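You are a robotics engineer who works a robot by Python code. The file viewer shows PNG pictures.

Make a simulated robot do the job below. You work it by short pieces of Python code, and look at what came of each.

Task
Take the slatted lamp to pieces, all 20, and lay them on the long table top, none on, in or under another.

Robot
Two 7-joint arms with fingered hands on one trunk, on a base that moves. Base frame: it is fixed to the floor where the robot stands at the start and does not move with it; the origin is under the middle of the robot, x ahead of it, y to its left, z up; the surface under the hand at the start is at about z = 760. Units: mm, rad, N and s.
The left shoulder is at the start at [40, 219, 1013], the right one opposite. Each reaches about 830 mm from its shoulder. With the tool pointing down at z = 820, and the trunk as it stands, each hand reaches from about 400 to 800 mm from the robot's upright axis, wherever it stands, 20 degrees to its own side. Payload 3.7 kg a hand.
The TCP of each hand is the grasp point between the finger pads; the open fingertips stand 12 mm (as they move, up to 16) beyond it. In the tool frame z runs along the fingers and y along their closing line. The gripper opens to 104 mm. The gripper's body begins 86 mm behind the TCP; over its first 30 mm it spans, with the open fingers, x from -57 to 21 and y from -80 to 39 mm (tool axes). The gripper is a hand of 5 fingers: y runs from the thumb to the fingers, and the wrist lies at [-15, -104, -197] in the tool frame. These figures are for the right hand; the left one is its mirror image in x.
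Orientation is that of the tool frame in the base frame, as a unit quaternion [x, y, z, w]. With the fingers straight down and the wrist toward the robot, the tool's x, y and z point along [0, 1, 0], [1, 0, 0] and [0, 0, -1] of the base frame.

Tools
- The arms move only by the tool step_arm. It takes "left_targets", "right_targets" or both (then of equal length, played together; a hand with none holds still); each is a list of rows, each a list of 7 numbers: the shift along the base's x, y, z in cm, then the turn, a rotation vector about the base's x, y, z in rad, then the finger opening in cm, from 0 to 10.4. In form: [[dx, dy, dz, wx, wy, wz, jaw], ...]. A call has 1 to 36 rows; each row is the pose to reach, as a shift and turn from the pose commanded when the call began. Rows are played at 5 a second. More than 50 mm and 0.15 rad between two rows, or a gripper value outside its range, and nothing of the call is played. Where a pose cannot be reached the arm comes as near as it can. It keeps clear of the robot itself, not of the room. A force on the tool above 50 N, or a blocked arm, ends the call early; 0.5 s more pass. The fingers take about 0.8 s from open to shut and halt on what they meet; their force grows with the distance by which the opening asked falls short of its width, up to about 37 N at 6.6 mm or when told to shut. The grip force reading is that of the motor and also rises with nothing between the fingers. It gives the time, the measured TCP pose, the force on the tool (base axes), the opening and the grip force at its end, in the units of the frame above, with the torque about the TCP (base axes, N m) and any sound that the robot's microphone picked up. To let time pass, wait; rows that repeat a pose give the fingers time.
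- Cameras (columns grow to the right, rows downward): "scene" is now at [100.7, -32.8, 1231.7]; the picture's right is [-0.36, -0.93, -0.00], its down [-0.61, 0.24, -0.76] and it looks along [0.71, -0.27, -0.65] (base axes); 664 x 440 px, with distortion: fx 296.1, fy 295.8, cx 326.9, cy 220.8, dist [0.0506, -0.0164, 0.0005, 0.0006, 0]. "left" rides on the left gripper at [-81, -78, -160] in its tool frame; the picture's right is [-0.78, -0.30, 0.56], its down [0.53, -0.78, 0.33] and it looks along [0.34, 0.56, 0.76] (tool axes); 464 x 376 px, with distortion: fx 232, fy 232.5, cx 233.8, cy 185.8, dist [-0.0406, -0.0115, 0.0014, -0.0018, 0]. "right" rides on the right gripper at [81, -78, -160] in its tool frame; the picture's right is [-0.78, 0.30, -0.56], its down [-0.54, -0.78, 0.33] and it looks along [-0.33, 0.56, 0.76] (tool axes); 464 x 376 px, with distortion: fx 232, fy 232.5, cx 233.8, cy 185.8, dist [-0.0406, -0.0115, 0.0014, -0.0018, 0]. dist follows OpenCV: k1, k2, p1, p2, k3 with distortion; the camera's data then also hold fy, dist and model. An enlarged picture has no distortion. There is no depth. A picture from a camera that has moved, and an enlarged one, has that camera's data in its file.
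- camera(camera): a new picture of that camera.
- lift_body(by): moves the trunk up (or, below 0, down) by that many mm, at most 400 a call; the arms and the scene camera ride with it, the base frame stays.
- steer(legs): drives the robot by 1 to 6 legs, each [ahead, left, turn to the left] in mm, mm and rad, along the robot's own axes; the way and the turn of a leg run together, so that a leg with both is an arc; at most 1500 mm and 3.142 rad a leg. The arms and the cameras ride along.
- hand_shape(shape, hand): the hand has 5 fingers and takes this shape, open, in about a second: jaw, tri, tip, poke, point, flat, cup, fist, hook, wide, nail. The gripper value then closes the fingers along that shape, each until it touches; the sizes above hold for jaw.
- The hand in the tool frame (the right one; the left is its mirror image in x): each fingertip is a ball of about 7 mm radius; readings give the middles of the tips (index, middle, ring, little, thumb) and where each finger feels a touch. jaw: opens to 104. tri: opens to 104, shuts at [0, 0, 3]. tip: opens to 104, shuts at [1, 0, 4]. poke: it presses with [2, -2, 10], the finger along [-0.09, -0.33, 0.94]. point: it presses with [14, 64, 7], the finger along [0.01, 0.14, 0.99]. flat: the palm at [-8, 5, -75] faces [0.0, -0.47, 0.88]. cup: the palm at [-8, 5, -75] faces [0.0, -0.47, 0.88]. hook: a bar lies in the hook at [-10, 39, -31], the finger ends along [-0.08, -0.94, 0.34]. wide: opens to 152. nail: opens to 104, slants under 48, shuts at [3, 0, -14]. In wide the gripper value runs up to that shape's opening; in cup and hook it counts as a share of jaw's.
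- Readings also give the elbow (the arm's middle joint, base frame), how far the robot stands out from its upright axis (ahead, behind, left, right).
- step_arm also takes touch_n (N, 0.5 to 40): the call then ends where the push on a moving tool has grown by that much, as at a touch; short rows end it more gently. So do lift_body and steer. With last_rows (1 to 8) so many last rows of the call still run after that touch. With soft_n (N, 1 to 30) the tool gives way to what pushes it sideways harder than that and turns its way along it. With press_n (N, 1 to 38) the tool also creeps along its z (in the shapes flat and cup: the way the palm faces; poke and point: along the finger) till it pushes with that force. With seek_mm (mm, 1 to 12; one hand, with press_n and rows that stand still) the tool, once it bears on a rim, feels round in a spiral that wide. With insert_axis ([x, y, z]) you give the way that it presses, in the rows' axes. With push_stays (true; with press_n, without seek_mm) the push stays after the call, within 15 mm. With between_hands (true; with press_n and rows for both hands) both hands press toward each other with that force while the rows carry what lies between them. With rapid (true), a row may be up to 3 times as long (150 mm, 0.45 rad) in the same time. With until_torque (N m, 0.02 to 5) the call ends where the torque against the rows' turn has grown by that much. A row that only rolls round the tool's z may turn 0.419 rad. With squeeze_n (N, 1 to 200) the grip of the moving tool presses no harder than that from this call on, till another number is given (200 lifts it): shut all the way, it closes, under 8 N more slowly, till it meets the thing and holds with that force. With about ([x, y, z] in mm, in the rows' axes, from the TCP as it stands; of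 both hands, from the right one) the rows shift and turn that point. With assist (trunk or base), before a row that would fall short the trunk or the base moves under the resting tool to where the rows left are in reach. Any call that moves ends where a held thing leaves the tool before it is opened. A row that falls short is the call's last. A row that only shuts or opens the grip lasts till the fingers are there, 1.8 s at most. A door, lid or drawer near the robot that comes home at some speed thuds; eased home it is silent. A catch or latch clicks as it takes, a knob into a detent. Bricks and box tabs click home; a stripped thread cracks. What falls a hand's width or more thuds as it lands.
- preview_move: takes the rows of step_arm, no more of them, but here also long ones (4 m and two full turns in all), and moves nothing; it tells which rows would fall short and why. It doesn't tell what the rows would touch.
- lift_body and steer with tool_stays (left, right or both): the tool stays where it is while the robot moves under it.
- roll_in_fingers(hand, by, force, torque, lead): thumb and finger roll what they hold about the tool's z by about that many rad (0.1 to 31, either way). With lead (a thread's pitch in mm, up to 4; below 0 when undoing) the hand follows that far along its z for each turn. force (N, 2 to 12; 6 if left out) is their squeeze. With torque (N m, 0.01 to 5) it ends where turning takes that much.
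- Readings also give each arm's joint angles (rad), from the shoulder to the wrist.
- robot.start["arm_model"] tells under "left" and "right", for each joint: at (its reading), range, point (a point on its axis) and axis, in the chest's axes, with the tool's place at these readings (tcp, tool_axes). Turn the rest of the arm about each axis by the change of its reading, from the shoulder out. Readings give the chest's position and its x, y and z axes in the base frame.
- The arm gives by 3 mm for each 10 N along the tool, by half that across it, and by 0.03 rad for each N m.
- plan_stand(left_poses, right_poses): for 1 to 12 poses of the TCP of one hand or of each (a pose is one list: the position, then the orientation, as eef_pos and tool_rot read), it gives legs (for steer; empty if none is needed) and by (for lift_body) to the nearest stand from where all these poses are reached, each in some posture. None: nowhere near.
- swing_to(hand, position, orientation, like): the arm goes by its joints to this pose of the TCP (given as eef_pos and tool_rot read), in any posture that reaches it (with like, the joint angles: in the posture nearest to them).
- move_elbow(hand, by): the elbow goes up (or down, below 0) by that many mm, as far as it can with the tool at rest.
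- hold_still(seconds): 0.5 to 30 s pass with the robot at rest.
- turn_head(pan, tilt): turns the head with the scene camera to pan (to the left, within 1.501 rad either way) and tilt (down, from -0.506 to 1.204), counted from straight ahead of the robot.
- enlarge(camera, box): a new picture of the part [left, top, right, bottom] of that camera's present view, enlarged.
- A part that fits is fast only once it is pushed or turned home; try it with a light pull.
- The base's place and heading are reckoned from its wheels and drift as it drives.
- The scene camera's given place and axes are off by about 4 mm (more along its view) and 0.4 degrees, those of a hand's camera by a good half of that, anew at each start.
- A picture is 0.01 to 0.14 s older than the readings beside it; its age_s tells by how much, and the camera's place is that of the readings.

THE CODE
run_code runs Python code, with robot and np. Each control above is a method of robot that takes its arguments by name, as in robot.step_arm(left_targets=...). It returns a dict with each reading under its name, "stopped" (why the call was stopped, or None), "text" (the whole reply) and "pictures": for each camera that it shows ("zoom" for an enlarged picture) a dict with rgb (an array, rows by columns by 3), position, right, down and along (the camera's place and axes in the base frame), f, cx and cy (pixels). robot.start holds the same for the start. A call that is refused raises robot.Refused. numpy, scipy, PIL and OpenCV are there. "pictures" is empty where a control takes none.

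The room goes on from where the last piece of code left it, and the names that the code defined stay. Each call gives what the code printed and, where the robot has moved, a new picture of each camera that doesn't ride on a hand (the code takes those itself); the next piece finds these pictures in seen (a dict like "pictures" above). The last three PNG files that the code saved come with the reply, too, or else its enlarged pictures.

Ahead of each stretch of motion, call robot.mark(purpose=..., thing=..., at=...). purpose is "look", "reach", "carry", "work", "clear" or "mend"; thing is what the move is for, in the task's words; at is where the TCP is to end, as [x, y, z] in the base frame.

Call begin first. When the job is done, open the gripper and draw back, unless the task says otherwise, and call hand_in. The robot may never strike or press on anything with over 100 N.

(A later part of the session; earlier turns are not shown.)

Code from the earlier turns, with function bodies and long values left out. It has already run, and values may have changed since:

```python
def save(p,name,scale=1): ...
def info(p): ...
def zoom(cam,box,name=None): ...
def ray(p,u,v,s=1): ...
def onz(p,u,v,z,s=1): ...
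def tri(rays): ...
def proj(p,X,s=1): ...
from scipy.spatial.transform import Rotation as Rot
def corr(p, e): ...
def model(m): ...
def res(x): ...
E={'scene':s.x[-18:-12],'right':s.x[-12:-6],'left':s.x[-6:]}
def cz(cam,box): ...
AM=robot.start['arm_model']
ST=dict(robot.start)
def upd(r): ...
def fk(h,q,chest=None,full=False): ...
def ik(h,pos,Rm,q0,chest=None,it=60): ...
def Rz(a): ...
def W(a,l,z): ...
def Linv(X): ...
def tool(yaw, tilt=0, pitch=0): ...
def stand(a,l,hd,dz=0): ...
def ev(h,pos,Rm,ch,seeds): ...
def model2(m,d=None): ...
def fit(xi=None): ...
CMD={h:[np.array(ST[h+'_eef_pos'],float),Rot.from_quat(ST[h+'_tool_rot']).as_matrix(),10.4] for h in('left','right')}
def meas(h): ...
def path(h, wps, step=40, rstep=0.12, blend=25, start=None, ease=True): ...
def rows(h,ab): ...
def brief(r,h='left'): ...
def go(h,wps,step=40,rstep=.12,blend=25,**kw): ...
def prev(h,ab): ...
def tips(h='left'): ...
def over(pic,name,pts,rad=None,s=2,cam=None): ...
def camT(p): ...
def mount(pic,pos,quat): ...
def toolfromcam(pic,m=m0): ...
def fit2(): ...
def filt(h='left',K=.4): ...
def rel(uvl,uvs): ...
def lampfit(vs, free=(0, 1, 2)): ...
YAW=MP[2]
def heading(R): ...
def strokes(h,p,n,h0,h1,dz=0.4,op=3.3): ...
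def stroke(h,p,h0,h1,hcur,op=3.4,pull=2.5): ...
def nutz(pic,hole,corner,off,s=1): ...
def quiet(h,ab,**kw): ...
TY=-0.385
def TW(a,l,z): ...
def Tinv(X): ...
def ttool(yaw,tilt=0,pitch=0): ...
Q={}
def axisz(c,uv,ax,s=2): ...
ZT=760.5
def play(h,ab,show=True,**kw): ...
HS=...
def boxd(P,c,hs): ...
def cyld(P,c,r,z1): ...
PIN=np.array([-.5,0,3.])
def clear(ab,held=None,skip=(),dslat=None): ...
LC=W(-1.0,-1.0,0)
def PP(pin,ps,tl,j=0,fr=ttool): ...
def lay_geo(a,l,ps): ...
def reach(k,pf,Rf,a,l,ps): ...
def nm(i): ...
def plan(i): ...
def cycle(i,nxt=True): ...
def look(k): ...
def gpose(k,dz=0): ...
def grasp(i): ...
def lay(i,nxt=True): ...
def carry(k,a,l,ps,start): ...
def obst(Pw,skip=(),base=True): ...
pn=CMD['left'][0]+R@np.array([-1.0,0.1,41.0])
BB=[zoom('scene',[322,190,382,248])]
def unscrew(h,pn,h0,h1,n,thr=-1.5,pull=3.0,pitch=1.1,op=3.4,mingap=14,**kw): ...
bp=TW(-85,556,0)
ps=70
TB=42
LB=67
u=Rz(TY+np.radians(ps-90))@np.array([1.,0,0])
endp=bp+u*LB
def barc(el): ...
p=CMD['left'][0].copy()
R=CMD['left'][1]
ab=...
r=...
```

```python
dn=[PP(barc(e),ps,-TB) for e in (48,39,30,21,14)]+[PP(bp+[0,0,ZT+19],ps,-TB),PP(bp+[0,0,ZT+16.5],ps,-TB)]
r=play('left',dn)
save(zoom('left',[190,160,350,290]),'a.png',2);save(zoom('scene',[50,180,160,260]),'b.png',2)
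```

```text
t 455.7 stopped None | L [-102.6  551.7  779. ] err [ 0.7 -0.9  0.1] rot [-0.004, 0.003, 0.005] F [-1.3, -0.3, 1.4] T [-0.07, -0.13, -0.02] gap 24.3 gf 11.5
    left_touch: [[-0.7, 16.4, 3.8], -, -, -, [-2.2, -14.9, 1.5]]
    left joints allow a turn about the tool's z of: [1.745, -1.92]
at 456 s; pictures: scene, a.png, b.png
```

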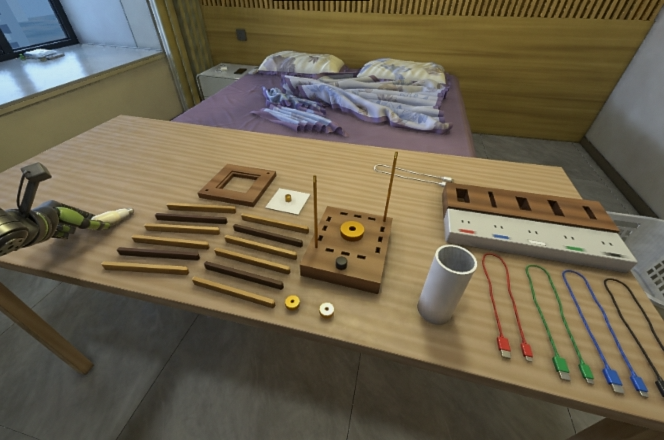

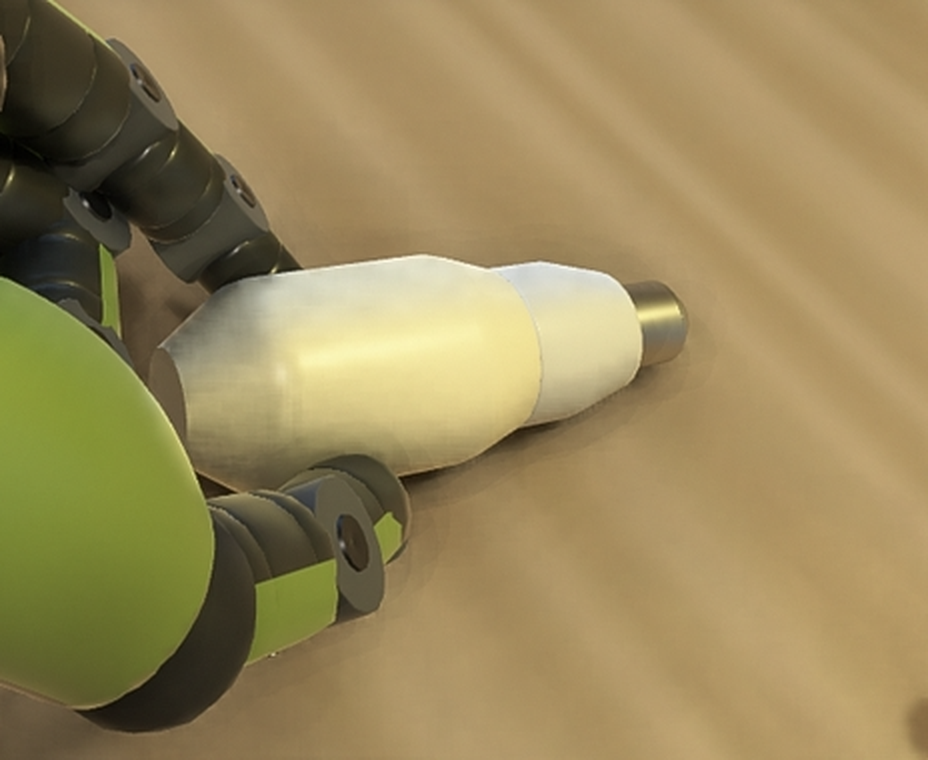

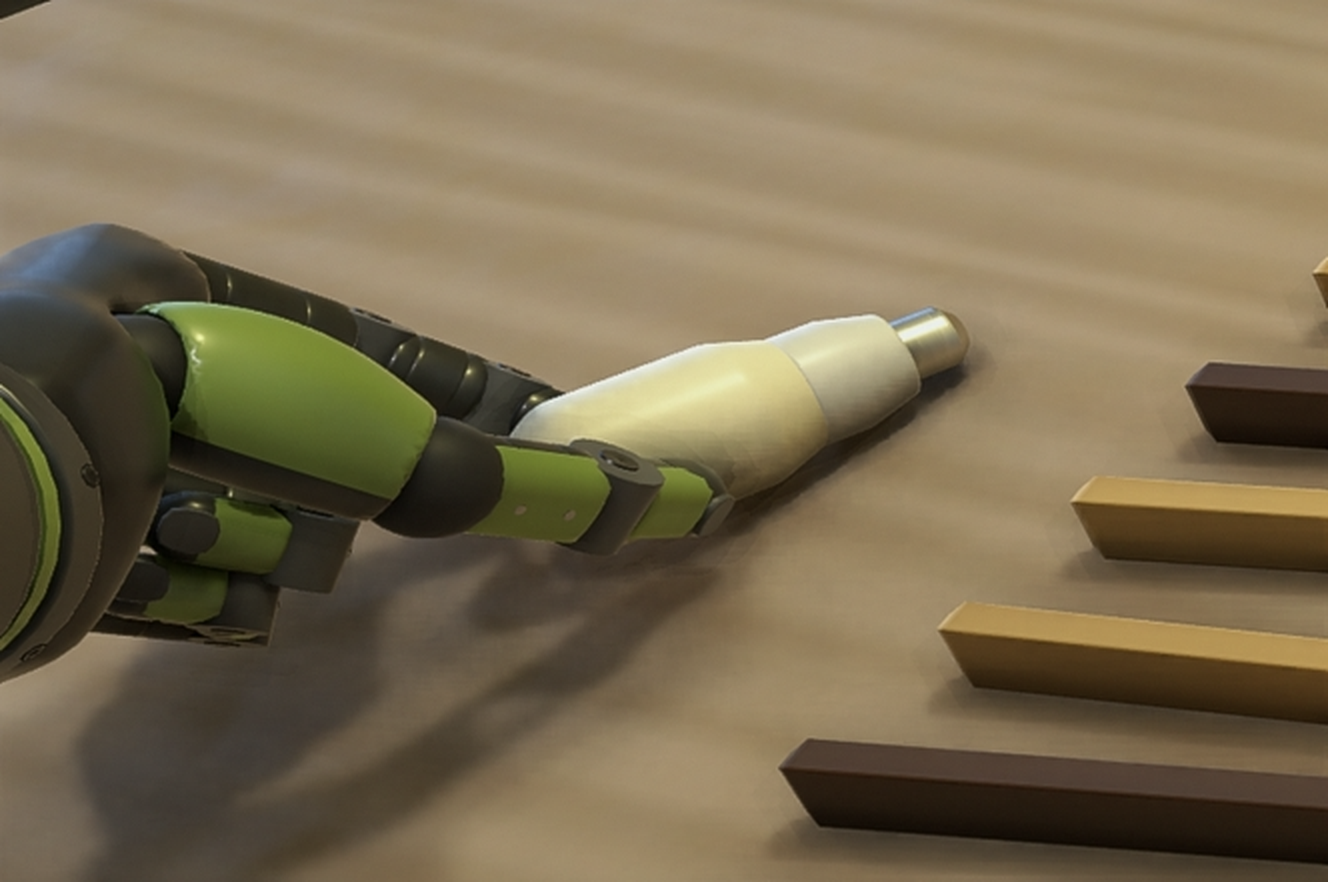

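```python
robot.mark(purpose='clear',thing='bulb',at=(CMD['left'][0]+[0,0,50]).tolist())
p=CMD['left'][0].copy();R=CMD['left'][1]
r=play('left',[(p,R,0),(p,R,0)],squeeze_n=2,show=False)
r=play('left',[(p,R,3.3),(p,R,3.7),(p,R,4.2)])
A1=zoom('left',[190,160,350,290]);save(A1,'a.png',2);save(zoom('scene',[50,180,160,260]),'b.png',2)
```

```text
t 458.4 stopped None | L [-102.3  551.6  778.9] err [ 0.8 -1.  -0. ] rot [-0.003, 0.003, 0.003] F [-1.0, 0.0, 0.4] T [-0.03, -0.01, -0.01] gap 42.3 gf 0.1
    left_mean force: [-0.06, 0.16, -0.14]
    right_mean force: [0.19, 0.04, 0.04]
    left joints allow a turn about the tool's z of: [1.745, -1.92]
at 458 s; pictures: scene, a.png, b.png
```

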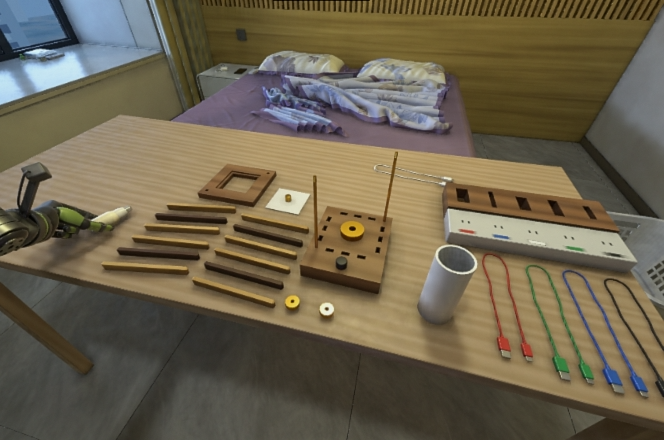

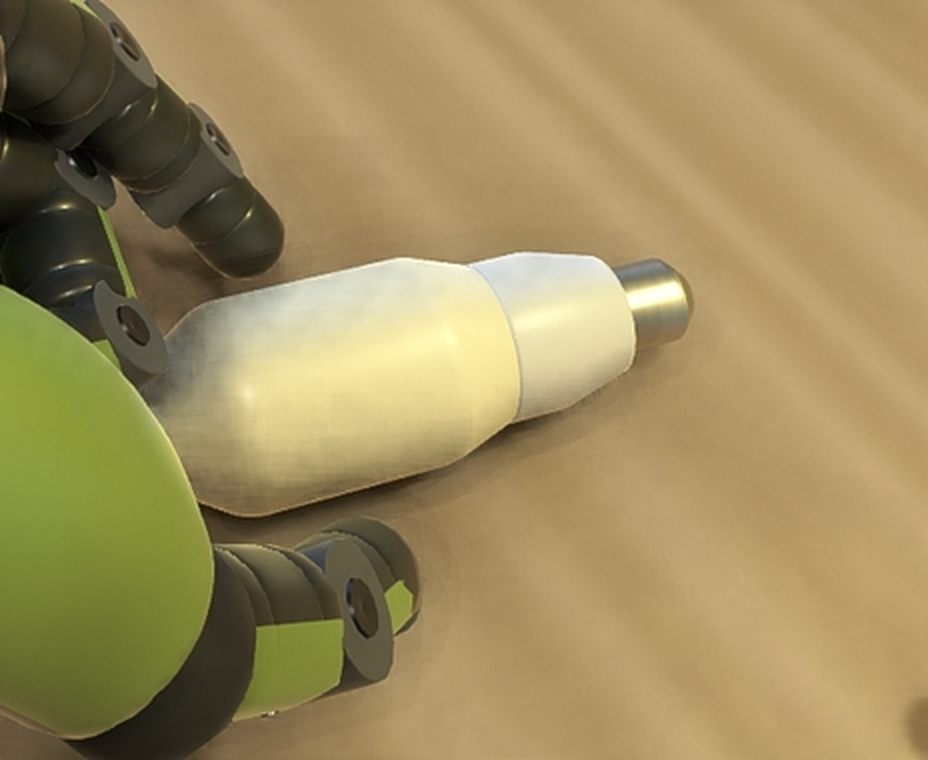

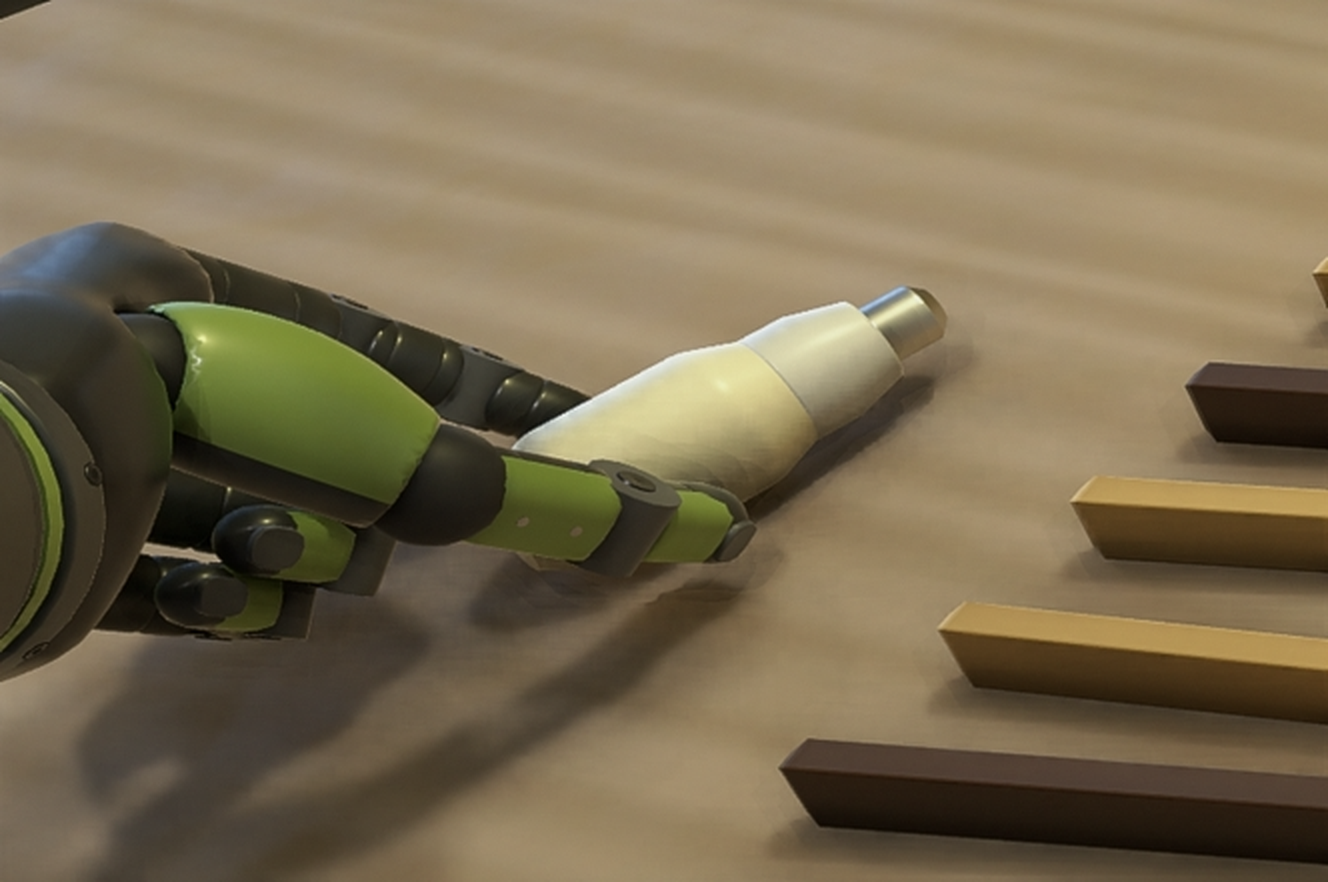

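```python
r=play('left',[(p+[0,0,8],R,4.4),(p+[0,0,25],R,4.4),(p+[0,0,55],R,4.2)],squeeze_n=12,show=False)
KC=W(-92,0.3,805.7);Rk=tool(-80,28)
robot.mark(purpose='reach',thing='black knob of the lamp',at=(KC-Rk@PIN).tolist())
def LP(pin,ps,tl,j): return PP(pin,ps,tl,j,fr=tool)
ab=path('left',[LP(TW(-110,430,905),35,-25,4),LP(TW(-150,220,930),-30,5,4),LP(W(-165,60,895),-72,24,4),LP(W(-120,3,860),-80,28,4),LP(KC+[0,0,40],-80,28,4),LP(KC+[0,0,26],-80,28,4)],step=44,rstep=.14,blend=20)
print(len(ab),clear(ab),clear([LP(KC,-80,28,4)]));r=prev('left',ab+[LP(KC,-80,28,4)])
if 'every row' in r['text']:
    r=play('left',ab);print(r['left_fingertips'],r['left_joint angles'])
    A=zoom('left',[190,160,310,290]);B=zoom('scene',[295,210,395,300]);save(A,'a.png',2);save(B,'b.png',2)
```

```text
24 {'h:sw': (13, 23)} {'h:sw': (-2, 0), 'h:base': (2, 0)}
every row is in reach
left fingertips at the last pose, as now bent (base frame): [[446.0, -281.0, 805.0], [438.0, -246.0, 854.0], [449.0, -246.0, 869.0], [456.0, -247.0, 881.0], [459.0, -226.0, 806.0]]
t 465.2 stopped None | L [-93.9   1.3 836.7] err [-0.4  1.4  2.1] rot [0.001, 0.001, 0.005] F [-0.1, 0.6, 1.2] T [-0.01, 0.0, 0.01] gap 41.1 gf 0.0
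    left joints allow a turn about the tool's z of: [3.316, -1.745]
[[-0.1, 27.2, 3.8], [8.5, -4.4, -48.0], [25.7, -7.0, -55.6], [35.7, -8.2, -61.3], [0.1, -28.8, 3.0]] [1.649, 0.869, -1.644, 2.094, 1.251, -0.81, -0.213]
at 465 s; pictures: scene, a.png, b.png
```

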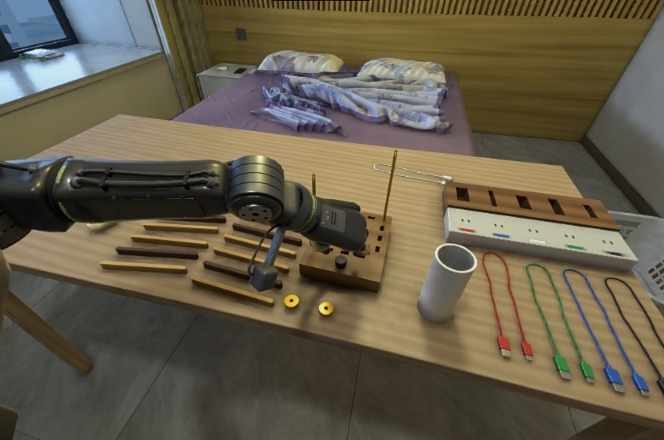

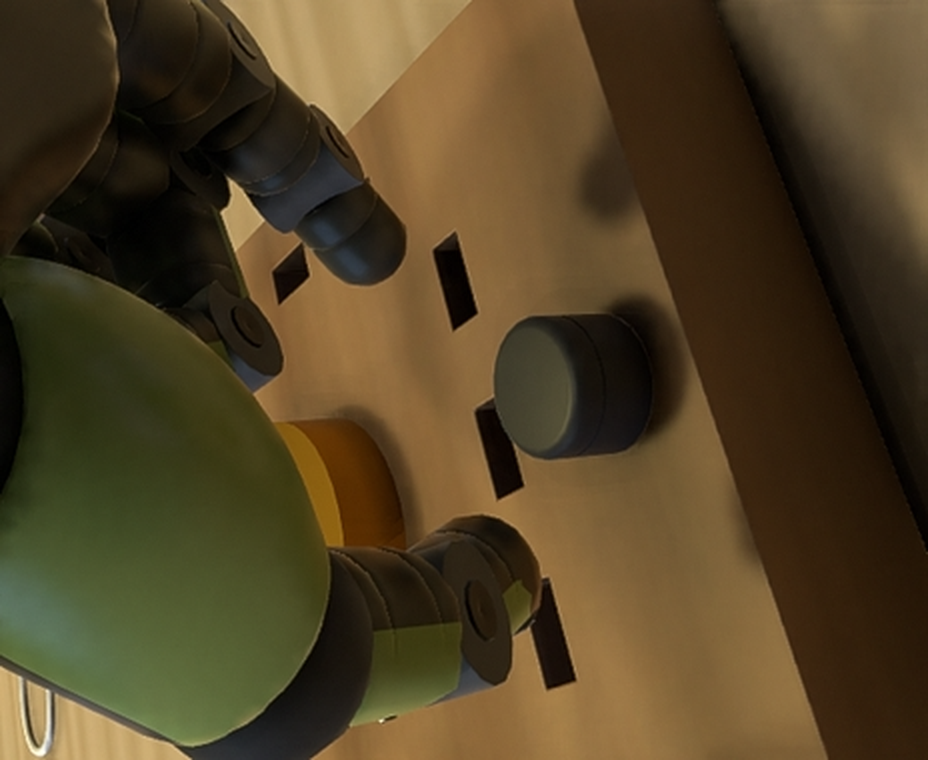

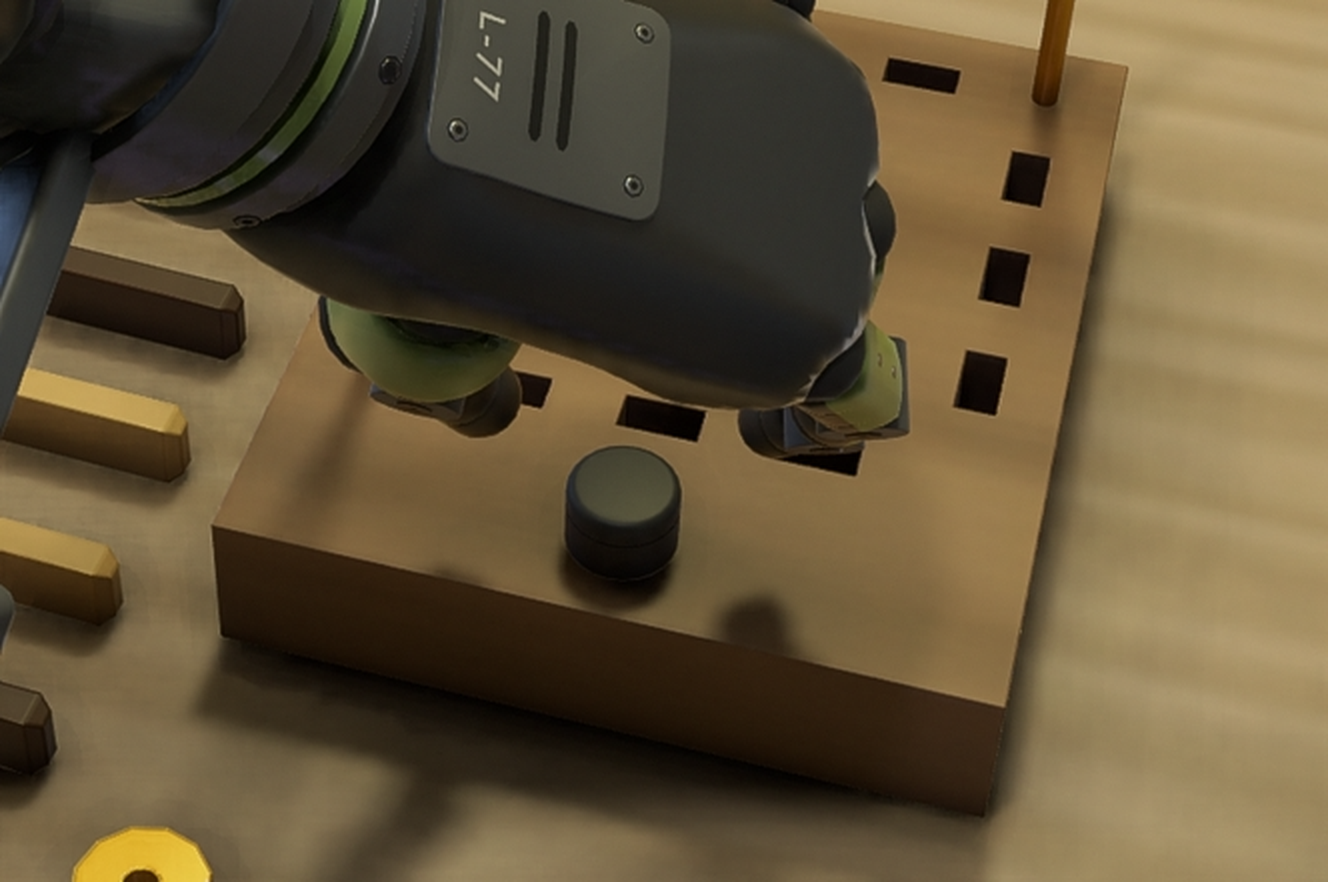

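```python
Ac,Bc=corr(A,E['left']),corr(B,E['scene']);R=CMD['left'][1]
for n,a,b in [('idx',(363,241),(770,427)),('thumb',(487,570),(487,403)),('top',(534,385),(624,486)),('slotF2 NL',(523,487),(617,423)),('slotF3 NR',(456,232),(856,476))]:
    X,e=rel(a,b);Q[n]=X;print(n,Linv(X),np.array(e))
print(Linv((Q['idx']+Q['thumb'])/2),Linv(CMD['left'][0]+R@PIN),Linv(toolfromcam(A)[0]+R@PIN))
for z in (809,811,813): print(z,Linv(onz(Ac,534,385,z,2)),Linv(onz(Bc,624,486,z,2)))
print(Linv(onz(Ac,523,487,795.5,2)),Linv(onz(Bc,617,423,795.5,2)))
```

```text
idx [-89.6 -25.3 833.5] [0. 0.]
thumb [-94.7  27.  829.6] [0. 0.]
top [-91.9   0.7 811. ] [0.5 0.5]
slotF2 NL [-61.6   9.1 794.8] [0.3 0.3]
slotF3 NR [-62.7 -39.7 795.3] [0.4 0.4]
[-92.1   0.9 831.5] [-92.1   0.4 832. ] [-93.9   1.5 833.1]
809 [-90.1  -0.2 809. ] [-89.6   1.3 809. ]
811 [-92.6   0.6 811. ] [-91.3   0.9 811. ]
813 [-95.1   1.4 813. ] [-93.1   0.6 813. ]
[-62.9   9.2 795.5] [-61.9   9.1 795.5]
at 465 s; pictures: none, as the robot has not moved
```

```python
pk=CMD['left'][0]+np.array([0,0,-25.6])
r=play('left',[(pk+[0,0,15],R,3.8),(pk+[0,0,5],R,3.4),(pk,R,3.0),(pk,R,0)],squeeze_n=20)
save(zoom('left',[205,180,305,270]),'a.png',2)
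robot.mark(purpose='work',thing='black knob of the lamp',at=(pk+[0,0,20]).tolist())
r=play('left',[(pk+[0,0,z],R,0) for z in (2,5,9,14,20)],touch_n=5)
save(zoom('left',[205,180,305,270]),'b.png',2);save(zoom('scene',[295,210,395,300]),'c.png',2)
```

```text
t 467.9 stopped None | L [-93.3   1.9 810.6] err [0.5 1.6 1.4] rot [0.0, -0.002, 0.007] F [0.9, 3.1, -0.1] T [0.0, -0.02, 0.0] gap 20.4 gf 20.0
    left_touch: [[-1.4, 11.3, 2.1], -, -, -, [-0.3, -10.2, 1.9]]
    left joints allow a turn about the tool's z of: [3.316, -1.745]
t 469.1 stopped stopped in row 4 (left hand): the force on the tool changed by as much as was asked; the commanded pose now lies on the row's line, as far along as the tool got | L [-92.8   0.2 811. ] err [0. 0. 0.] rot [-0.001, 0.001, 0.005] F [1.8, 1.8, -3.0] T [0.01, 0.03, 0.01] gap 19.9 gf 20.7
    left_touch: [[-2.0, 9.6, 2.7], -, -, -, [0.3, -11.3, 1.4]]
    left joints allow a turn about the tool's z of: [3.316, -1.745]
    stopped in row 4 (left hand): the force on the tool changed by as much as was asked; the commanded pose now lies on the row's line, as far along as the tool got
at 469 s; pictures: scene, a.png, b.png, c.png
```

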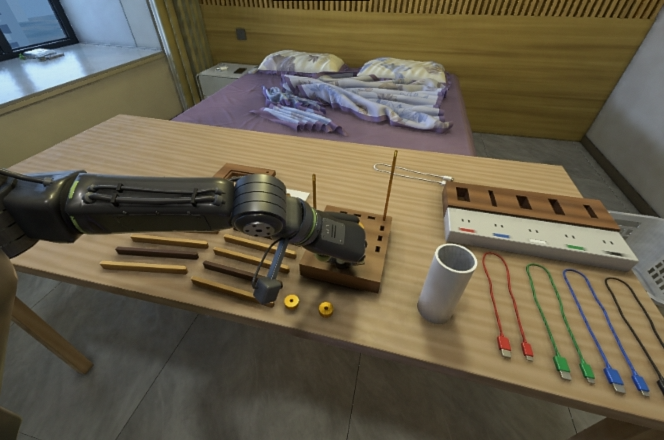

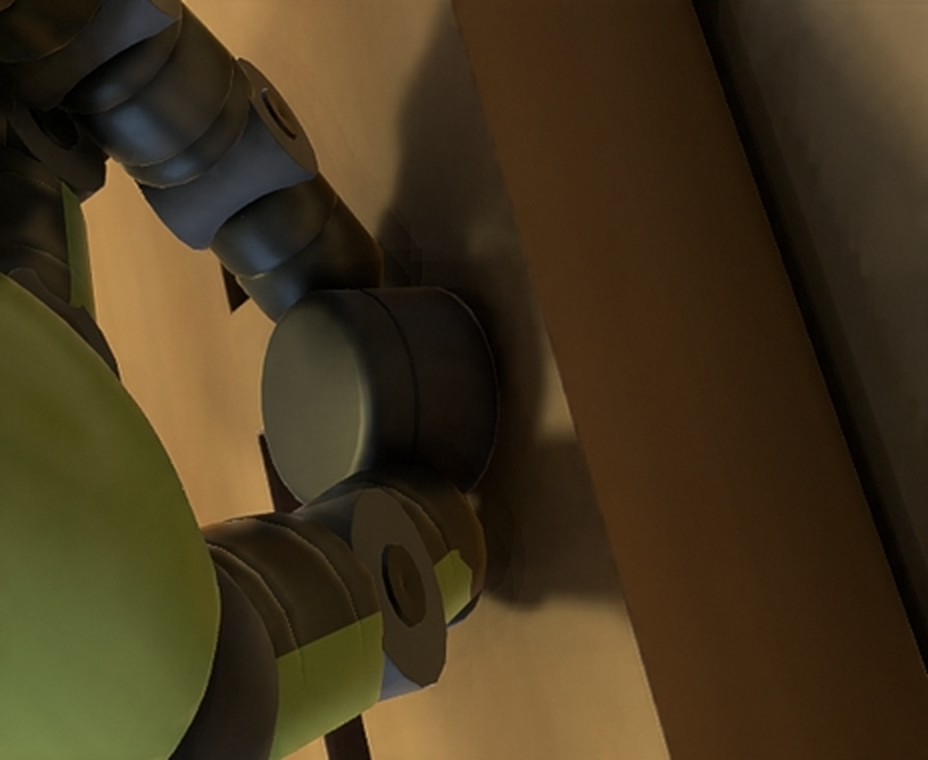

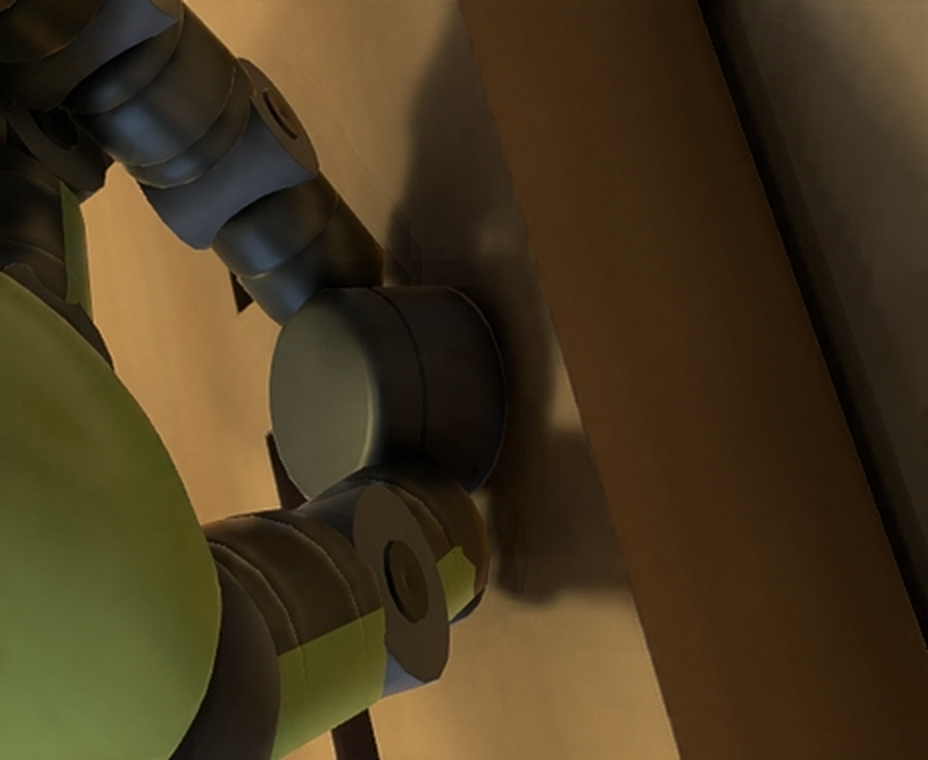

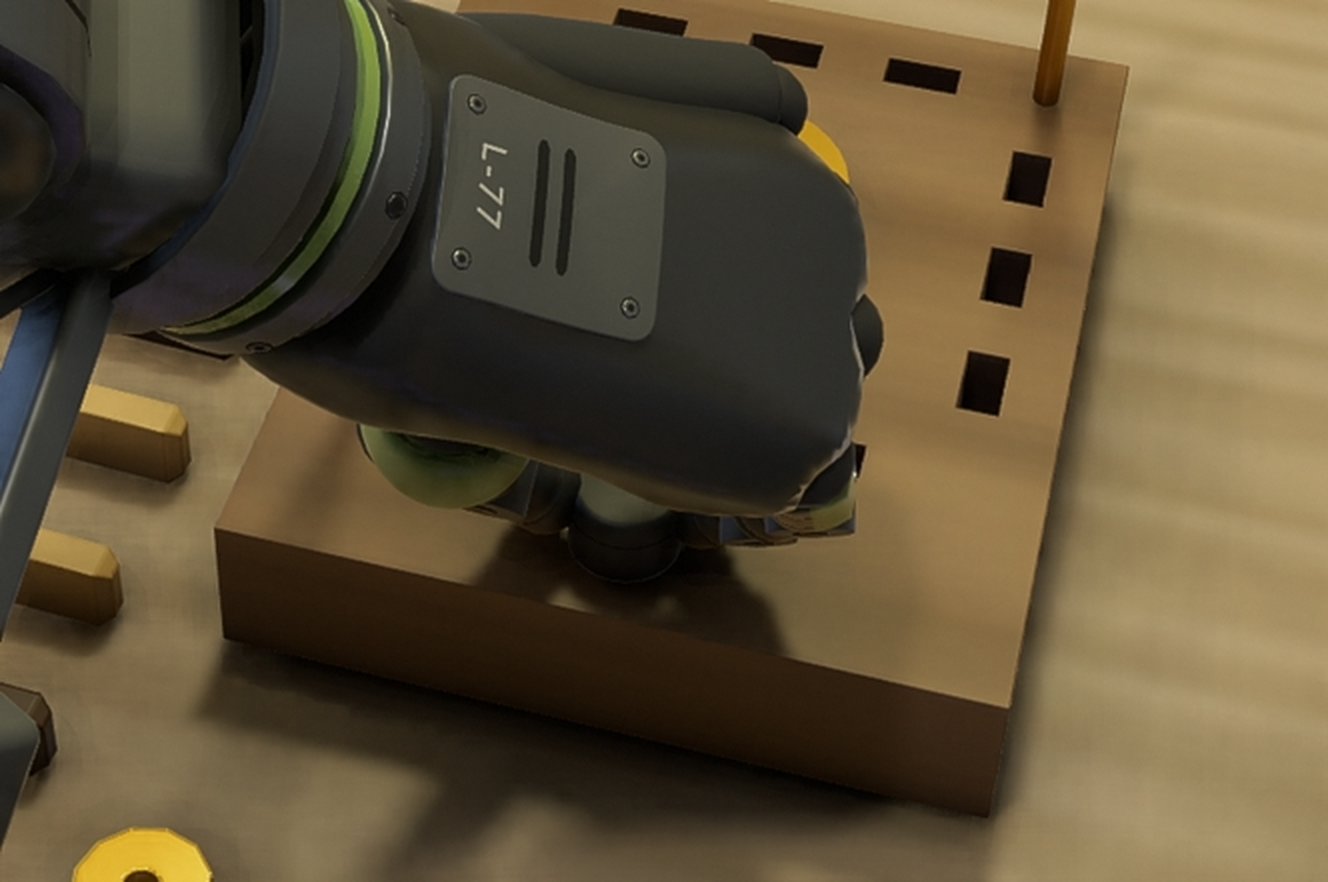

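```python
CMD['right']=[*meas('right'),10.4]
print(Tinv(CMD['right'][0]),heading(CMD['right'][1]))
HR=np.array([(6,7,4,8),(-11,7,4,8),(-27,8,0,8),(-42,10,-12,8),(0,-8,3,9),(6,28,-30,10),(-11,30,-30,10),(-28,30,-32,10),(-46,26,-40,10),(10,25,-70,14),(-45,20,-72,14),(0,-22,-14,10),(3,-33,-45,13),(5,-40,-75,20),(-15,0,-95,35),(-35,0,-90,25),(-35,-35,-105,25),(-15,-40,-130,40),(81,-78,-160,30),(-15,-104,-197,50)],float)
Rr=tool(85,-5);print(Rz(-YAW)@Rr[:,2]*100);pr=W(-16,-54,812)
abR=path('right',[(TW(-120,-250,1040),tool(40,-2),5),(W(-30,-95,985),tool(80,-5),0),(W(-20,-62,900),Rr,0),(pr+[0,0,25],Rr,0),(pr,Rr,0)],step=42,rstep=.14,blend=25)
LH=HS[:,:3]@CMD['left'][1].T+CMD['left'][0];out={}
for i,(p_,R_,j) in enumerate(abR):
    Pw=HR[:,:3]@R_.T+p_;D={k:(v-HR[:,3]).min() for k,v in obst(Pw).items() if k!='bulb'}
    D['left']=(np.linalg.norm(Pw[:,None]-LH[None],axis=2)-HR[:,3:4]-HS[None,:,3]).min()
    for k,v in D.items():
        if v<out.get(k,(1e9,))[0]: out[k]=(round(v),i)
print(len(abR),{k:v for k,v in out.items() if v[0]<60});_=prev('right',abR)
```

```text
[-200.2 -407.8 1064.7] 1.4373220533918905
[  8.7  -0.8 -99.6]
16 {'rod2': (22, 14), 'sock': (14, 15), 'tube': (41, 15), 'base': (5, 15), 'left': (21, 15)}
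right hand would fall short: row 8, 9, 10, 11, 12, 13, 14, 15, 16 (row 8: joint 1, 7 at its end (1 is at the shoulder); short by 23.0 mm and 0.087 rad; another posture of the arm reaches the last pose; with assist the robot looks for a place from which the rows are in reach)
right fingertips at the last pose, as now bent (base frame): [[522.0, -281.0, 809.0], [537.0, -289.0, 809.0], [552.0, -297.0, 815.0], [562.0, -305.0, 835.0], [471.0, -387.0, 810.0]]
at 469 s; pictures: scene
```

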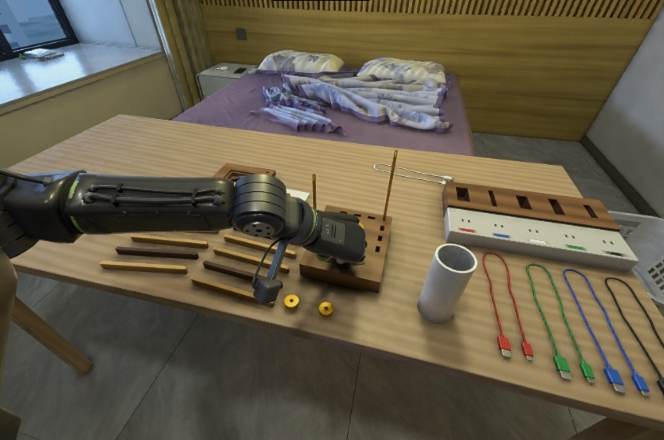

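```python
def clearR(abR):
    out={}
    for i,(p_,R_,j) in enumerate(abR):
        Pw=HR[:,:3]@R_.T+p_;D={k:(v-HR[:,3]).min() for k,v in obst(Pw).items() if k!='bulb'}
        D['left']=(np.linalg.norm(Pw[:,None]-LH[None],axis=2)-HR[:,3:4]-HS[None,:,3]).min()
        for k,v in D.items():
            if v<out.get(k,(1e9,))[0]: out[k]=(round(v),i)
    return {k:v for k,v in out.items() if v[0]<50}
for hd,tl,a0,l0 in [(60,-5,-18,-54),(45,-5,-22,-54),(45,0,-28,-54),(30,0,-22,-54),(15,10,-22,-54),(0,20,-16,-54),(0,30,-16,-52)]:
    Rr=tool(hd,tl);pr=W(a0,l0,812)
    abR=path('right',[(TW(-120,-250,1040),tool(hd/2,tl/2),5),(W(a0-14,-105,985),tool(hd,tl),0),(W(a0-4,l0-10,900),Rr,0),(pr+[0,0,25],Rr,0),(pr,Rr,0)],step=42,rstep=.14,blend=25)
    print(hd,tl,clearR(abR),robot.preview_move(right_targets=rows('right',abR))['text'].split('\n')[0][:200])
```

```text
60 -5 {'rod2': (17, 12), 'sock': (15, 13), 'base': (5, 13), 'left': (29, 13)} right hand would fall short: row 9, 10, 11, 12, 13, 14 (row 9: joint 2, 7 at its end (1 is at the shoulder); short by 37.0 mm and 0.105 rad; another posture of the arm reaches the last pose; with assi
45 -5 {'rod2': (22, 13), 'sock': (16, 13), 'base': (5, 13), 'left': (10, 13)} right hand would fall short: row 9, 10, 11, 12, 13, 14 (row 9: joint 1, 2 at its end (1 is at the shoulder); short by 42.0 mm and 0.087 rad; another posture of the arm reaches the last pose; with assi
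45 0 {'rod2': (26, 13), 'sock': (17, 13), 'base': (6, 13), 'left': (21, 13)} right hand would fall short: row 9, 10, 11, 12, 13, 14 (row 9: joint 1, 2 at its end (1 is at the shoulder); short by 31.0 mm and 0.07 rad; another posture of the arm reaches the last pose; with assis
30 0 {'rod2': (30, 13), 'sock': (15, 13), 'base': (6, 13), 'left': (-1, 13)} right hand would fall short: row 8, 9, 10, 11, 12, 13, 14 (row 8: joint 2 at its end (1 is at the shoulder); short by 8.0 mm and 0.017 rad; another posture of the arm reaches the last pose; with assis
15 10 {'rod2': (36, 13), 'sock': (15, 13), 'tube': (39, 13), 'base': (4, 13), 'left': (13, 13)} right hand would fall short: row 9, 10, 11, 12, 13, 14 (row 9: joint 1, 2 at its end (1 is at the shoulder); short by 35.0 mm and 0.035 rad; another posture of the arm reaches the last pose; with assi
0 20 {'rod2': (35, 13), 'sock': (14, 13), 'tube': (24, 13), 'base': (1, 13), 'left': (31, 13)} right hand would fall short: row 9, 10, 11, 12, 13, 14 (row 9: joint 1, 2 at its end (1 is at the shoulder); short by 16.0 mm and 0.017 rad; another posture of the arm reaches the last pose; with assi
0 30 {'rod2': (36, 13), 'sock': (12, 13), 'tube': (8, 13), 'base': (-4, 13), 'left': (36, 13)} right hand would fall short: row 10, 11, 12, 13, 14 (row 10: joint 1, 2 at its end (1 is at the shoulder); short by 7.0 mm and 0.0 rad; another posture of the arm reaches the last pose; with assist th
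at 469 s; pictures: scene
```

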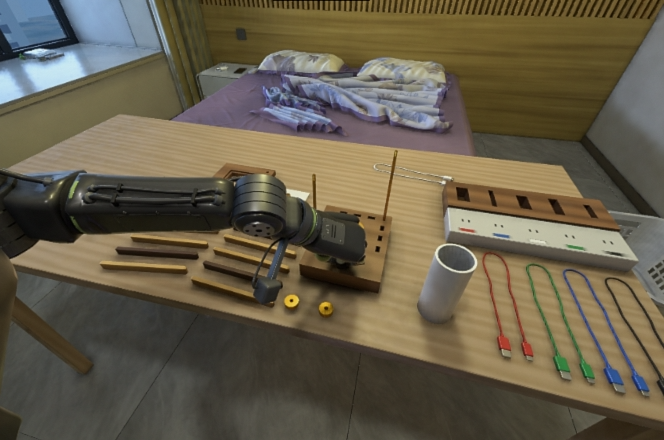

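```python
qR=np.array(ST['right_joint angles']);print(qR)
tp_=TW(-110,-215,1040);Rt=tool(62,-3)
sols=[]
for sd in ([1.7,0.6,1.3,1.5,-1.6,1.3,-0.1],[1.7,0.6,1.3,1.5,1.6,-1.3,3.0],[1.7,.6,1.3,1.5,-1.6,-1.3,0],[1.3,.9,.8,1.6,-1.6,1.4,-.3]):
    q,ep,er,mg,el=ik('right',tp_,Rt,sd);print(np.round(q,2).tolist(),round(ep,1),round(er,3),round(mg,2),Tinv(el));sols.append(q)
qT=sols[0]
for t in np.linspace(0,1,11):
    p_,R_,pts,_=fk('right',qR+(qT-qR)*t,full=True);Pw=HR[:,:3]@R_.T+p_
    print(round(t,1),Tinv(p_),'elbow',Tinv(pts[3]),'low',round((Pw[:,2]-HR[:,3]).min()),clearR([(p_,R_,0)]))
q=qT
for p_,R_ in [(W(-30,-95,985),tool(80,-5)),(W(-20,-62,900),tool(85,-5)),(W(-16,-54,807),tool(85,-5))]:
    q,ep,er,mg,el=ik('right',p_,R_,q);print(np.round(q,2).tolist(),round(ep,1),round(mg,2),Tinv(el))
```

```text
[ 0.1  2.   0.5  2.  -1.2  1.4 -2.5]
[1.67, -0.09, 1.49, 0.34, -0.26, 1.9, -0.97] 349.8 2.815 0.11 [-211.8 -293.2 1044.9]
[1.72, -0.12, 1.6, 0.34, 2.85, -1.9, 2.35] 341.4 2.76 0.01 [-214.1 -282.5 1059.3]
[2.63, -0.39, 2.19, 1.9, -1.64, -1.57, 2.99] 142.4 1.138 0.01 [-370.6 -194.4 1267.9]
[2.16, 0.82, -1.63, 1.7, -1.08, 1.23, 2.99] 0.5 0.012 0.01 [-336.5 -519.5 1140.6]
0.0 [-201.  -407.7 1065.6] elbow [-529.6 -581.6 1160.7] low 1054 {}
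0.1 [-211.7 -421.  1152.7] elbow [-536.8 -605.7 1100.4] low 1134 {}
0.2 [-247.7 -456.4 1228.6] elbow [-524.4 -617.  1039.2] low 1195 {}
0.3 [-298.8 -512.5 1277.1] elbow [-493.4 -615.   984.4] low 1214 {}
0.4 [-347.6 -582.3 1288.2] elbow [-447.5 -599.6  942.2] low 1138 {}
0.5 [-374.2 -653.4 1262.1] elbow [-392.3 -571.3  917.2] low 1047 {}
0.6 [-362.9 -710.6 1210.2] elbow [-334.5 -531.4  911.8] low 967 {}
0.7 [-308.2 -737.7 1152.4] elbow [-281.7 -481.3  925.8] low 919 {}
0.8 [-218.7 -722.  1110.1] elbow [-240.4 -423.3  956.3] low 915 {}
0.9 [-115.3 -657.  1098.9] elbow [-216.1 -359.6  998.2] low 957 {}
1.0 [ -25.6 -544.2 1122.8] elbow [-211.8 -293.2 1044.9] low 1030 {}
[2.46, -0.39, 2.56, 1.34, 1.45, 1.42, 1.35] 93.7 0.01 [-327.2 -189.8 1233.1]
[2.31, -0.39, 2.56, 1.36, 1.53, 1.32, 1.2] 134.4 0.01 [-295.9 -189.9 1200. ]
[2.14, -0.39, 2.56, 1.4, 1.63, 1.19, 1.05] 158.1 0.01 [-267.8 -190.1 1158.5]
at 469 s; pictures: none, as the robot has not moved
```

```python
rng=np.random.default_rng(0);rg=np.array(AM['right']['range']);found=[]
for _ in range(120):
    q,ep,er,mg,el=ik('right',W(-16,-54,807),tool(85,-5),rng.uniform(rg[:,0],rg[:,1]),it=70)
    if ep<1 and er<.01 and mg>.15 and not any(np.abs(q-f[0]).max()<.5 for f in found): found.append((q,mg,el))
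for q,mg,el in sorted(found,key=lambda f:np.abs(f[0]-qR).sum()): print(np.round(q,2).tolist(),round(mg,2),Tinv(el),round(np.abs(q-qR).max(),2))
```

```text
[1.27, 0.24, -1.07, 1.26, -1.71, 1.28, 2.53] 0.47 [-227.5 -360.5  928.3] 5.02
[1.77, 0.27, -1.95, 1.26, -0.91, 0.76, 2.37] 0.62 [-222.7 -369.3 1068.2] 4.86
[1.42, 0.3, -1.33, 1.26, 1.64, -1.11, -0.6] 0.7 [-222.3 -376.1  969.9] 2.88
at 469 s; pictures: none, as the robot has not moved
```

```python
qg=np.array([1.42,0.3,-1.33,1.26,1.64,-1.11,-0.6])
for tp_,Rt in [(TW(-110,-215,1040),tool(62,-3)),(TW(-120,-260,1000),tool(60,-3))]:
    qT,ep,er,mg,el=ik('right',tp_,Rt,qg);print(np.round(qT,2).tolist(),round(ep,1),round(mg,2))
    for t in np.linspace(0,1,9):
        p_,R_,pts,_=fk('right',qR+(qT-qR)*t,full=True);Pw=HR[:,:3]@R_.T+p_
        print('  ',round(t,2),Tinv(p_),'elbow',Tinv(pts[3]),'low',round((Pw[:,2]-HR[:,3]).min()),clearR([(p_,R_,0)]))
for hd,tl,a0 in [(0,20,-16),(15,15,-16),(30,10,-14),(45,0,-22)]:
    for sd in ([1.3,.3,-1.1,1.3,-1.7,1.3,-2.8],[1.8,.3,-1.9,1.3,-1,.8,-2.8]):
        q,ep,er,mg,el=ik('right',W(a0,-54,807),tool(hd,tl),sd);print(hd,tl,np.round(q,2).tolist(),round(ep,1),round(er,2),round(mg,2),clearR([(W(a0,-54,807),tool(hd,tl),0)]))
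```

```text
[1.86, 0.79, -1.21, 1.7, 1.85, -1.44, -0.05] 0.0 0.56
   0.0 [-201.  -407.7 1065.6] elbow [-529.6 -581.6 1160.7] low 1054 {}
   0.12 [-193.9 -334.7 1127.9] elbow [-543.6 -601.9 1111.9] low 1096 {}
   0.25 [-186.3 -336.  1246.4] elbow [-536.6 -614.  1063.1] low 1171 {}
   0.38 [-158.2 -416.9 1330.9] elbow [-510.3 -617.5 1022.4] low 1144 {}
   0.5 [ -89.5 -498.7 1326.7] elbow [-469.3 -612.3  996.5] low 1126 {}
   0.62 [  -4.  -497.2 1252.1] elbow [-420.3 -598.5  989.9] low 1074 {}
   0.75 [  37.1 -403.8 1157.8] elbow [-371.4 -576.7 1004.2] low 1070 {}
   0.88 [  -5.  -285.7 1080.8] elbow [-330.3 -547.9 1037.9] low 1067 {}
   1.0 [-110. -215. 1040.] elbow [-303.7 -513.1 1086.7] low 1028 {}
[1.75, 0.96, -1.18, 1.83, 1.83, -1.41, -0.08] 0.0 0.6
   0.0 [-201.  -407.7 1065.6] elbow [-529.6 -581.6 1160.7] low 1054 {}
   0.12 [-196.4 -330.9 1120.1] elbow [-544.3 -599.8 1118. ] low 1089 {}
   0.25 [-189.1 -322.3 1231.1] elbow [-541.9 -611.8 1074.6] low 1162 {}
   0.38 [-162.6 -393.5 1316.8] elbow [-523.3 -617.2 1036.5] low 1145 {}
   0.5 [-101.4 -479.1 1318.2] elbow [-491.4 -616.  1009.1] low 1125 {}
   0.62 [ -24.8 -498.9 1242.1] elbow [-450.8 -608.2  996.3] low 1066 {}
   0.75 [  15.  -432.  1136.8] elbow [-407.4 -594.1 1000.3] low 1047 {}
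   0.88 [ -20.7 -329.5 1047.5] elbow [-367.  -574.2 1021.1] low 1034 {}
   1.0 [-120. -260. 1000.] elbow [-335.4 -549.3 1056.6] low 988 {}
0 20 [1.58, 0.39, -1.66, 1.67, -2.2, 1.07, -1.52] 0.0 0.0 0.66 {'rod2': (35, 0), 'sock': (14, 0), 'tube': (22, 0), 'base': (-4, 0), 'left': (27, 0)}
0 20 [1.66, 0.38, -1.77, 1.67, -2.16, 1.0, -1.47] 0.0 0.0 0.71 {'rod2': (35, 0), 'sock': (14, 0), 'tube': (22, 0), 'base': (-4, 0), 'left': (27, 0)}
15 15 [1.58, 0.4, -1.64, 1.6, -2.04, 0.97, -1.92] 0.0 0.0 0.8 {'rod2': (30, 0), 'sock': (13, 0), 'tube': (34, 0), 'base': (-2, 0), 'left': (25, 0)}
15 15 [1.66, 0.39, -1.75, 1.6, -2.0, 0.9, -1.87] 0.0 0.0 0.79 {'rod2': (30, 0), 'sock': (13, 0), 'tube': (34, 0), 'base': (-2, 0), 'left': (25, 0)}
30 10 [1.6, 0.38, -1.66, 1.52, -1.86, 0.9, -2.32] 0.0 0.0 0.68 {'rod2': (20, 0), 'sock': (12, 0), 'tube': (47, 0), 'base': (-1, 0), 'left': (24, 0)}
30 10 [1.66, 0.37, -1.74, 1.52, -1.82, 0.84, -2.3] 0.0 0.0 0.7 {'rod2': (20, 0), 'sock': (12, 0), 'tube': (47, 0), 'base': (-1, 0), 'left': (24, 0)}
45 0 [1.66, 0.35, -1.73, 1.53, -1.79, 0.87, -2.61] 0.0 0.0 0.39 {'rod2': (20, 0), 'sock': (12, 0), 'base': (0, 0), 'left': (16, 0)}
45 0 [1.7, 0.35, -1.77, 1.53, -1.76, 0.84, -2.6] 0.0 0.0 0.4 {'rod2': (20, 0), 'sock': (12, 0), 'base': (0, 0), 'left': (16, 0)}
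at 469 s; pictures: none, as the robot has not moved
```

```python
best=[]
for hd in (10,20,30,40):
  for tl in (4,8,12):
    for a0 in (-22,-14,-6):
      for l0 in (-52,-47):
        Rr=tool(hd,tl);pr=W(a0,l0,809);c=clearR([(pr,Rr,0),(pr+[0,0,60],Rr,0)]);T=(HR[[0,1,2,4],:3]@Rr.T+pr-LC)@Rz(YAW)
        if T[:,1].min()>-73: best.append((min(c.get('rod2',(50,))[0],c.get('left',(50,))[0],c.get('sock',(50,))[0]*1.6),hd,tl,a0,l0,c))
for b in sorted(best,key=lambda b:-b[0])[:5]: print(b)
_,hd,tl,a0,l0,_=sorted(best,key=lambda b:-b[0])[0]
tp_=TW(-105,-235,1035);Rt=tool(hd,tl)
qT,ep,er,mg,el=ik('right',tp_,Rt,[1.58,0.4,-1.64,1.6,-2.04,0.97,-1.92]);print(np.round(qT,2).tolist(),round(ep,1),round(mg,2))
for t in np.linspace(0,1,9):
    p_,R_,pts,_=fk('right',qR+(qT-qR)*t,full=True);Pw=HR[:,:3]@R_.T+p_
    print('  ',round(t,2),Tinv(p_),'elbow',Tinv(pts[3]),'low',round((Pw[:,2]-HR[:,3]).min()),clearR([(p_,R_,0)]))
```

```text
(20.8, 30, 12, -22, -52, {'rod2': (27, 0), 'sock': (13, 0), 'tube': (42, 0), 'base': (0, 0), 'left': (28, 0)})
(20, 30, 8, -22, -52, {'rod2': (28, 1), 'sock': (13, 0), 'tube': (45, 0), 'base': (1, 0), 'left': (20, 0)})
(20, 40, 8, -22, -52, {'rod2': (20, 0), 'sock': (13, 0), 'tube': (49, 0), 'base': (1, 0), 'left': (28, 0)})
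(20, 40, 12, -22, -52, {'rod2': (20, 1), 'sock': (13, 0), 'tube': (48, 0), 'base': (0, 0), 'left': (37, 0)})
(19, 40, 4, -22, -52, {'rod2': (21, 1), 'sock': (13, 0), 'base': (2, 0), 'left': (19, 0)})
[1.89, 0.9, -1.28, 1.77, -1.37, 1.38, -2.6] 0.0 0.4
   0.0 [-201.  -407.7 1065.6] elbow [-529.6 -581.6 1160.7] low 1054 {}
   0.12 [-201.5 -441.7 1057. ] elbow [-545.3 -600.6 1115.6] low 1044 {}
   0.25 [-194.1 -454.5 1040.8] elbow [-541.4 -612.7 1070.1] low 1025 {}
   0.38 [-178.1 -445.5 1024.4] elbow [-519.4 -617.5 1031.5] low 1006 {}
   0.5 [-156.8 -417.  1014. ] elbow [-483.2 -614.9 1006.2] low 994 {}
   0.62 [-135.7 -374.1 1012. ] elbow [-438.9 -605.1  998.6] low 991 {}
   0.75 [-119.6 -324.1 1016.9] elbow [-393.8 -588.4 1010.4] low 997 {}
   0.88 [-110.1 -275.1 1025.4] elbow [-355.2 -565.6 1040.6] low 1008 {}
   1.0 [-105. -235. 1035.] elbow [-329.3 -537.5 1085.6] low 1021 {}
at 469 s; pictures: none, as the robot has not moved
```

```python
Rr=tool(hd,tl);pr=W(a0,l0,815)
robot.mark(purpose='reach',thing='base of the lamp (to hold it down)',at=W(a0,l0,809).tolist())
r=upd(robot.swing_to(hand='right',position=tp_.tolist(),orientation=Rot.from_matrix(Rt).as_quat().tolist(),like=qT.tolist()))
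CMD['right']=[tp_.copy(),Rt,10.4];brief(r,'right');print(r['right_joint angles'],r['left_contact_force'],r.get('left_touch'))
abR=path('right',[(W(a0-22,-125,975),Rr,2),(W(a0-4,l0-14,890),Rr,0),(pr+[0,0,25],Rr,0),(pr,Rr,0)],step=38,blend=25)
print(clearR(abR));r2=prev('right',abR)
if not r['stopped'] and 'every row' in r2['text']:
    r=play('right',abR,squeeze_n=15);print(r['right_fingertips'],r['left_contact_force'],r.get('left_touch'))
    save(zoom('scene',[290,170,450,300]),'a.png',2);save(zoom('right',[130,130,320,300]),'b.png',2)
```

```text
t 473.6 stopped None | L [ -96.3 -239.1 1034.5] err [ 1.6  0.1 -0.5] rot [0.0, 0.005, 0.006] F [0.2, 0.3, -0.5] T [0.01, -0.03, 0.02] gap 103.6 gf 0.2
    left_touch: [[-1.6, 10.9, 2.9], -, -, -, [-1.1, -10.6, 1.9]]
[1.843, 0.888, -1.215, 1.777, -1.398, 1.421, -2.595] [-0.3, 0.7, -1.0] [[-1.6, 10.9, 2.9], None, None, None, [-1.1, -10.6, 1.9]]
{'rod2': (27, 9), 'sock': (13, 9), 'tube': (45, 9), 'base': (6, 9), 'left': (34, 9)}
every row is in reach
right fingertips at the last pose, as now bent (base frame): [[552.0, -318.0, 813.0], [555.0, -334.0, 809.0], [557.0, -351.0, 809.0], [557.0, -370.0, 825.0], [436.0, -336.0, 813.0]]
t 476.7 stopped None | L [-22.5 -50.9 814.9] err [ 0.   1.2 -0.1] rot [0.0, 0.005, 0.006] F [0.0, 0.2, 0.4] T [0.0, -0.01, -0.02] gap 0.0 gf 15.2
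    left_touch: [[-1.9, 10.6, 3.8], -, -, -, [-0.9, -10.4, 2.0]]
    right joints allow a turn about the tool's z of: [2.094, -0.349]
[[4.3, 1.0, 3.7], [-10.9, 0.9, 3.0], [-27.1, 4.9, 0.6], [-43.3, 4.5, -11.4], [-1.9, -5.5, 1.5]] [-1.0, -0.2, 0.1] [[-1.9, 10.6, 3.8], None, None, None, [-0.9, -10.4, 2.0]]
at 477 s; pictures: scene, a.png, b.png
```

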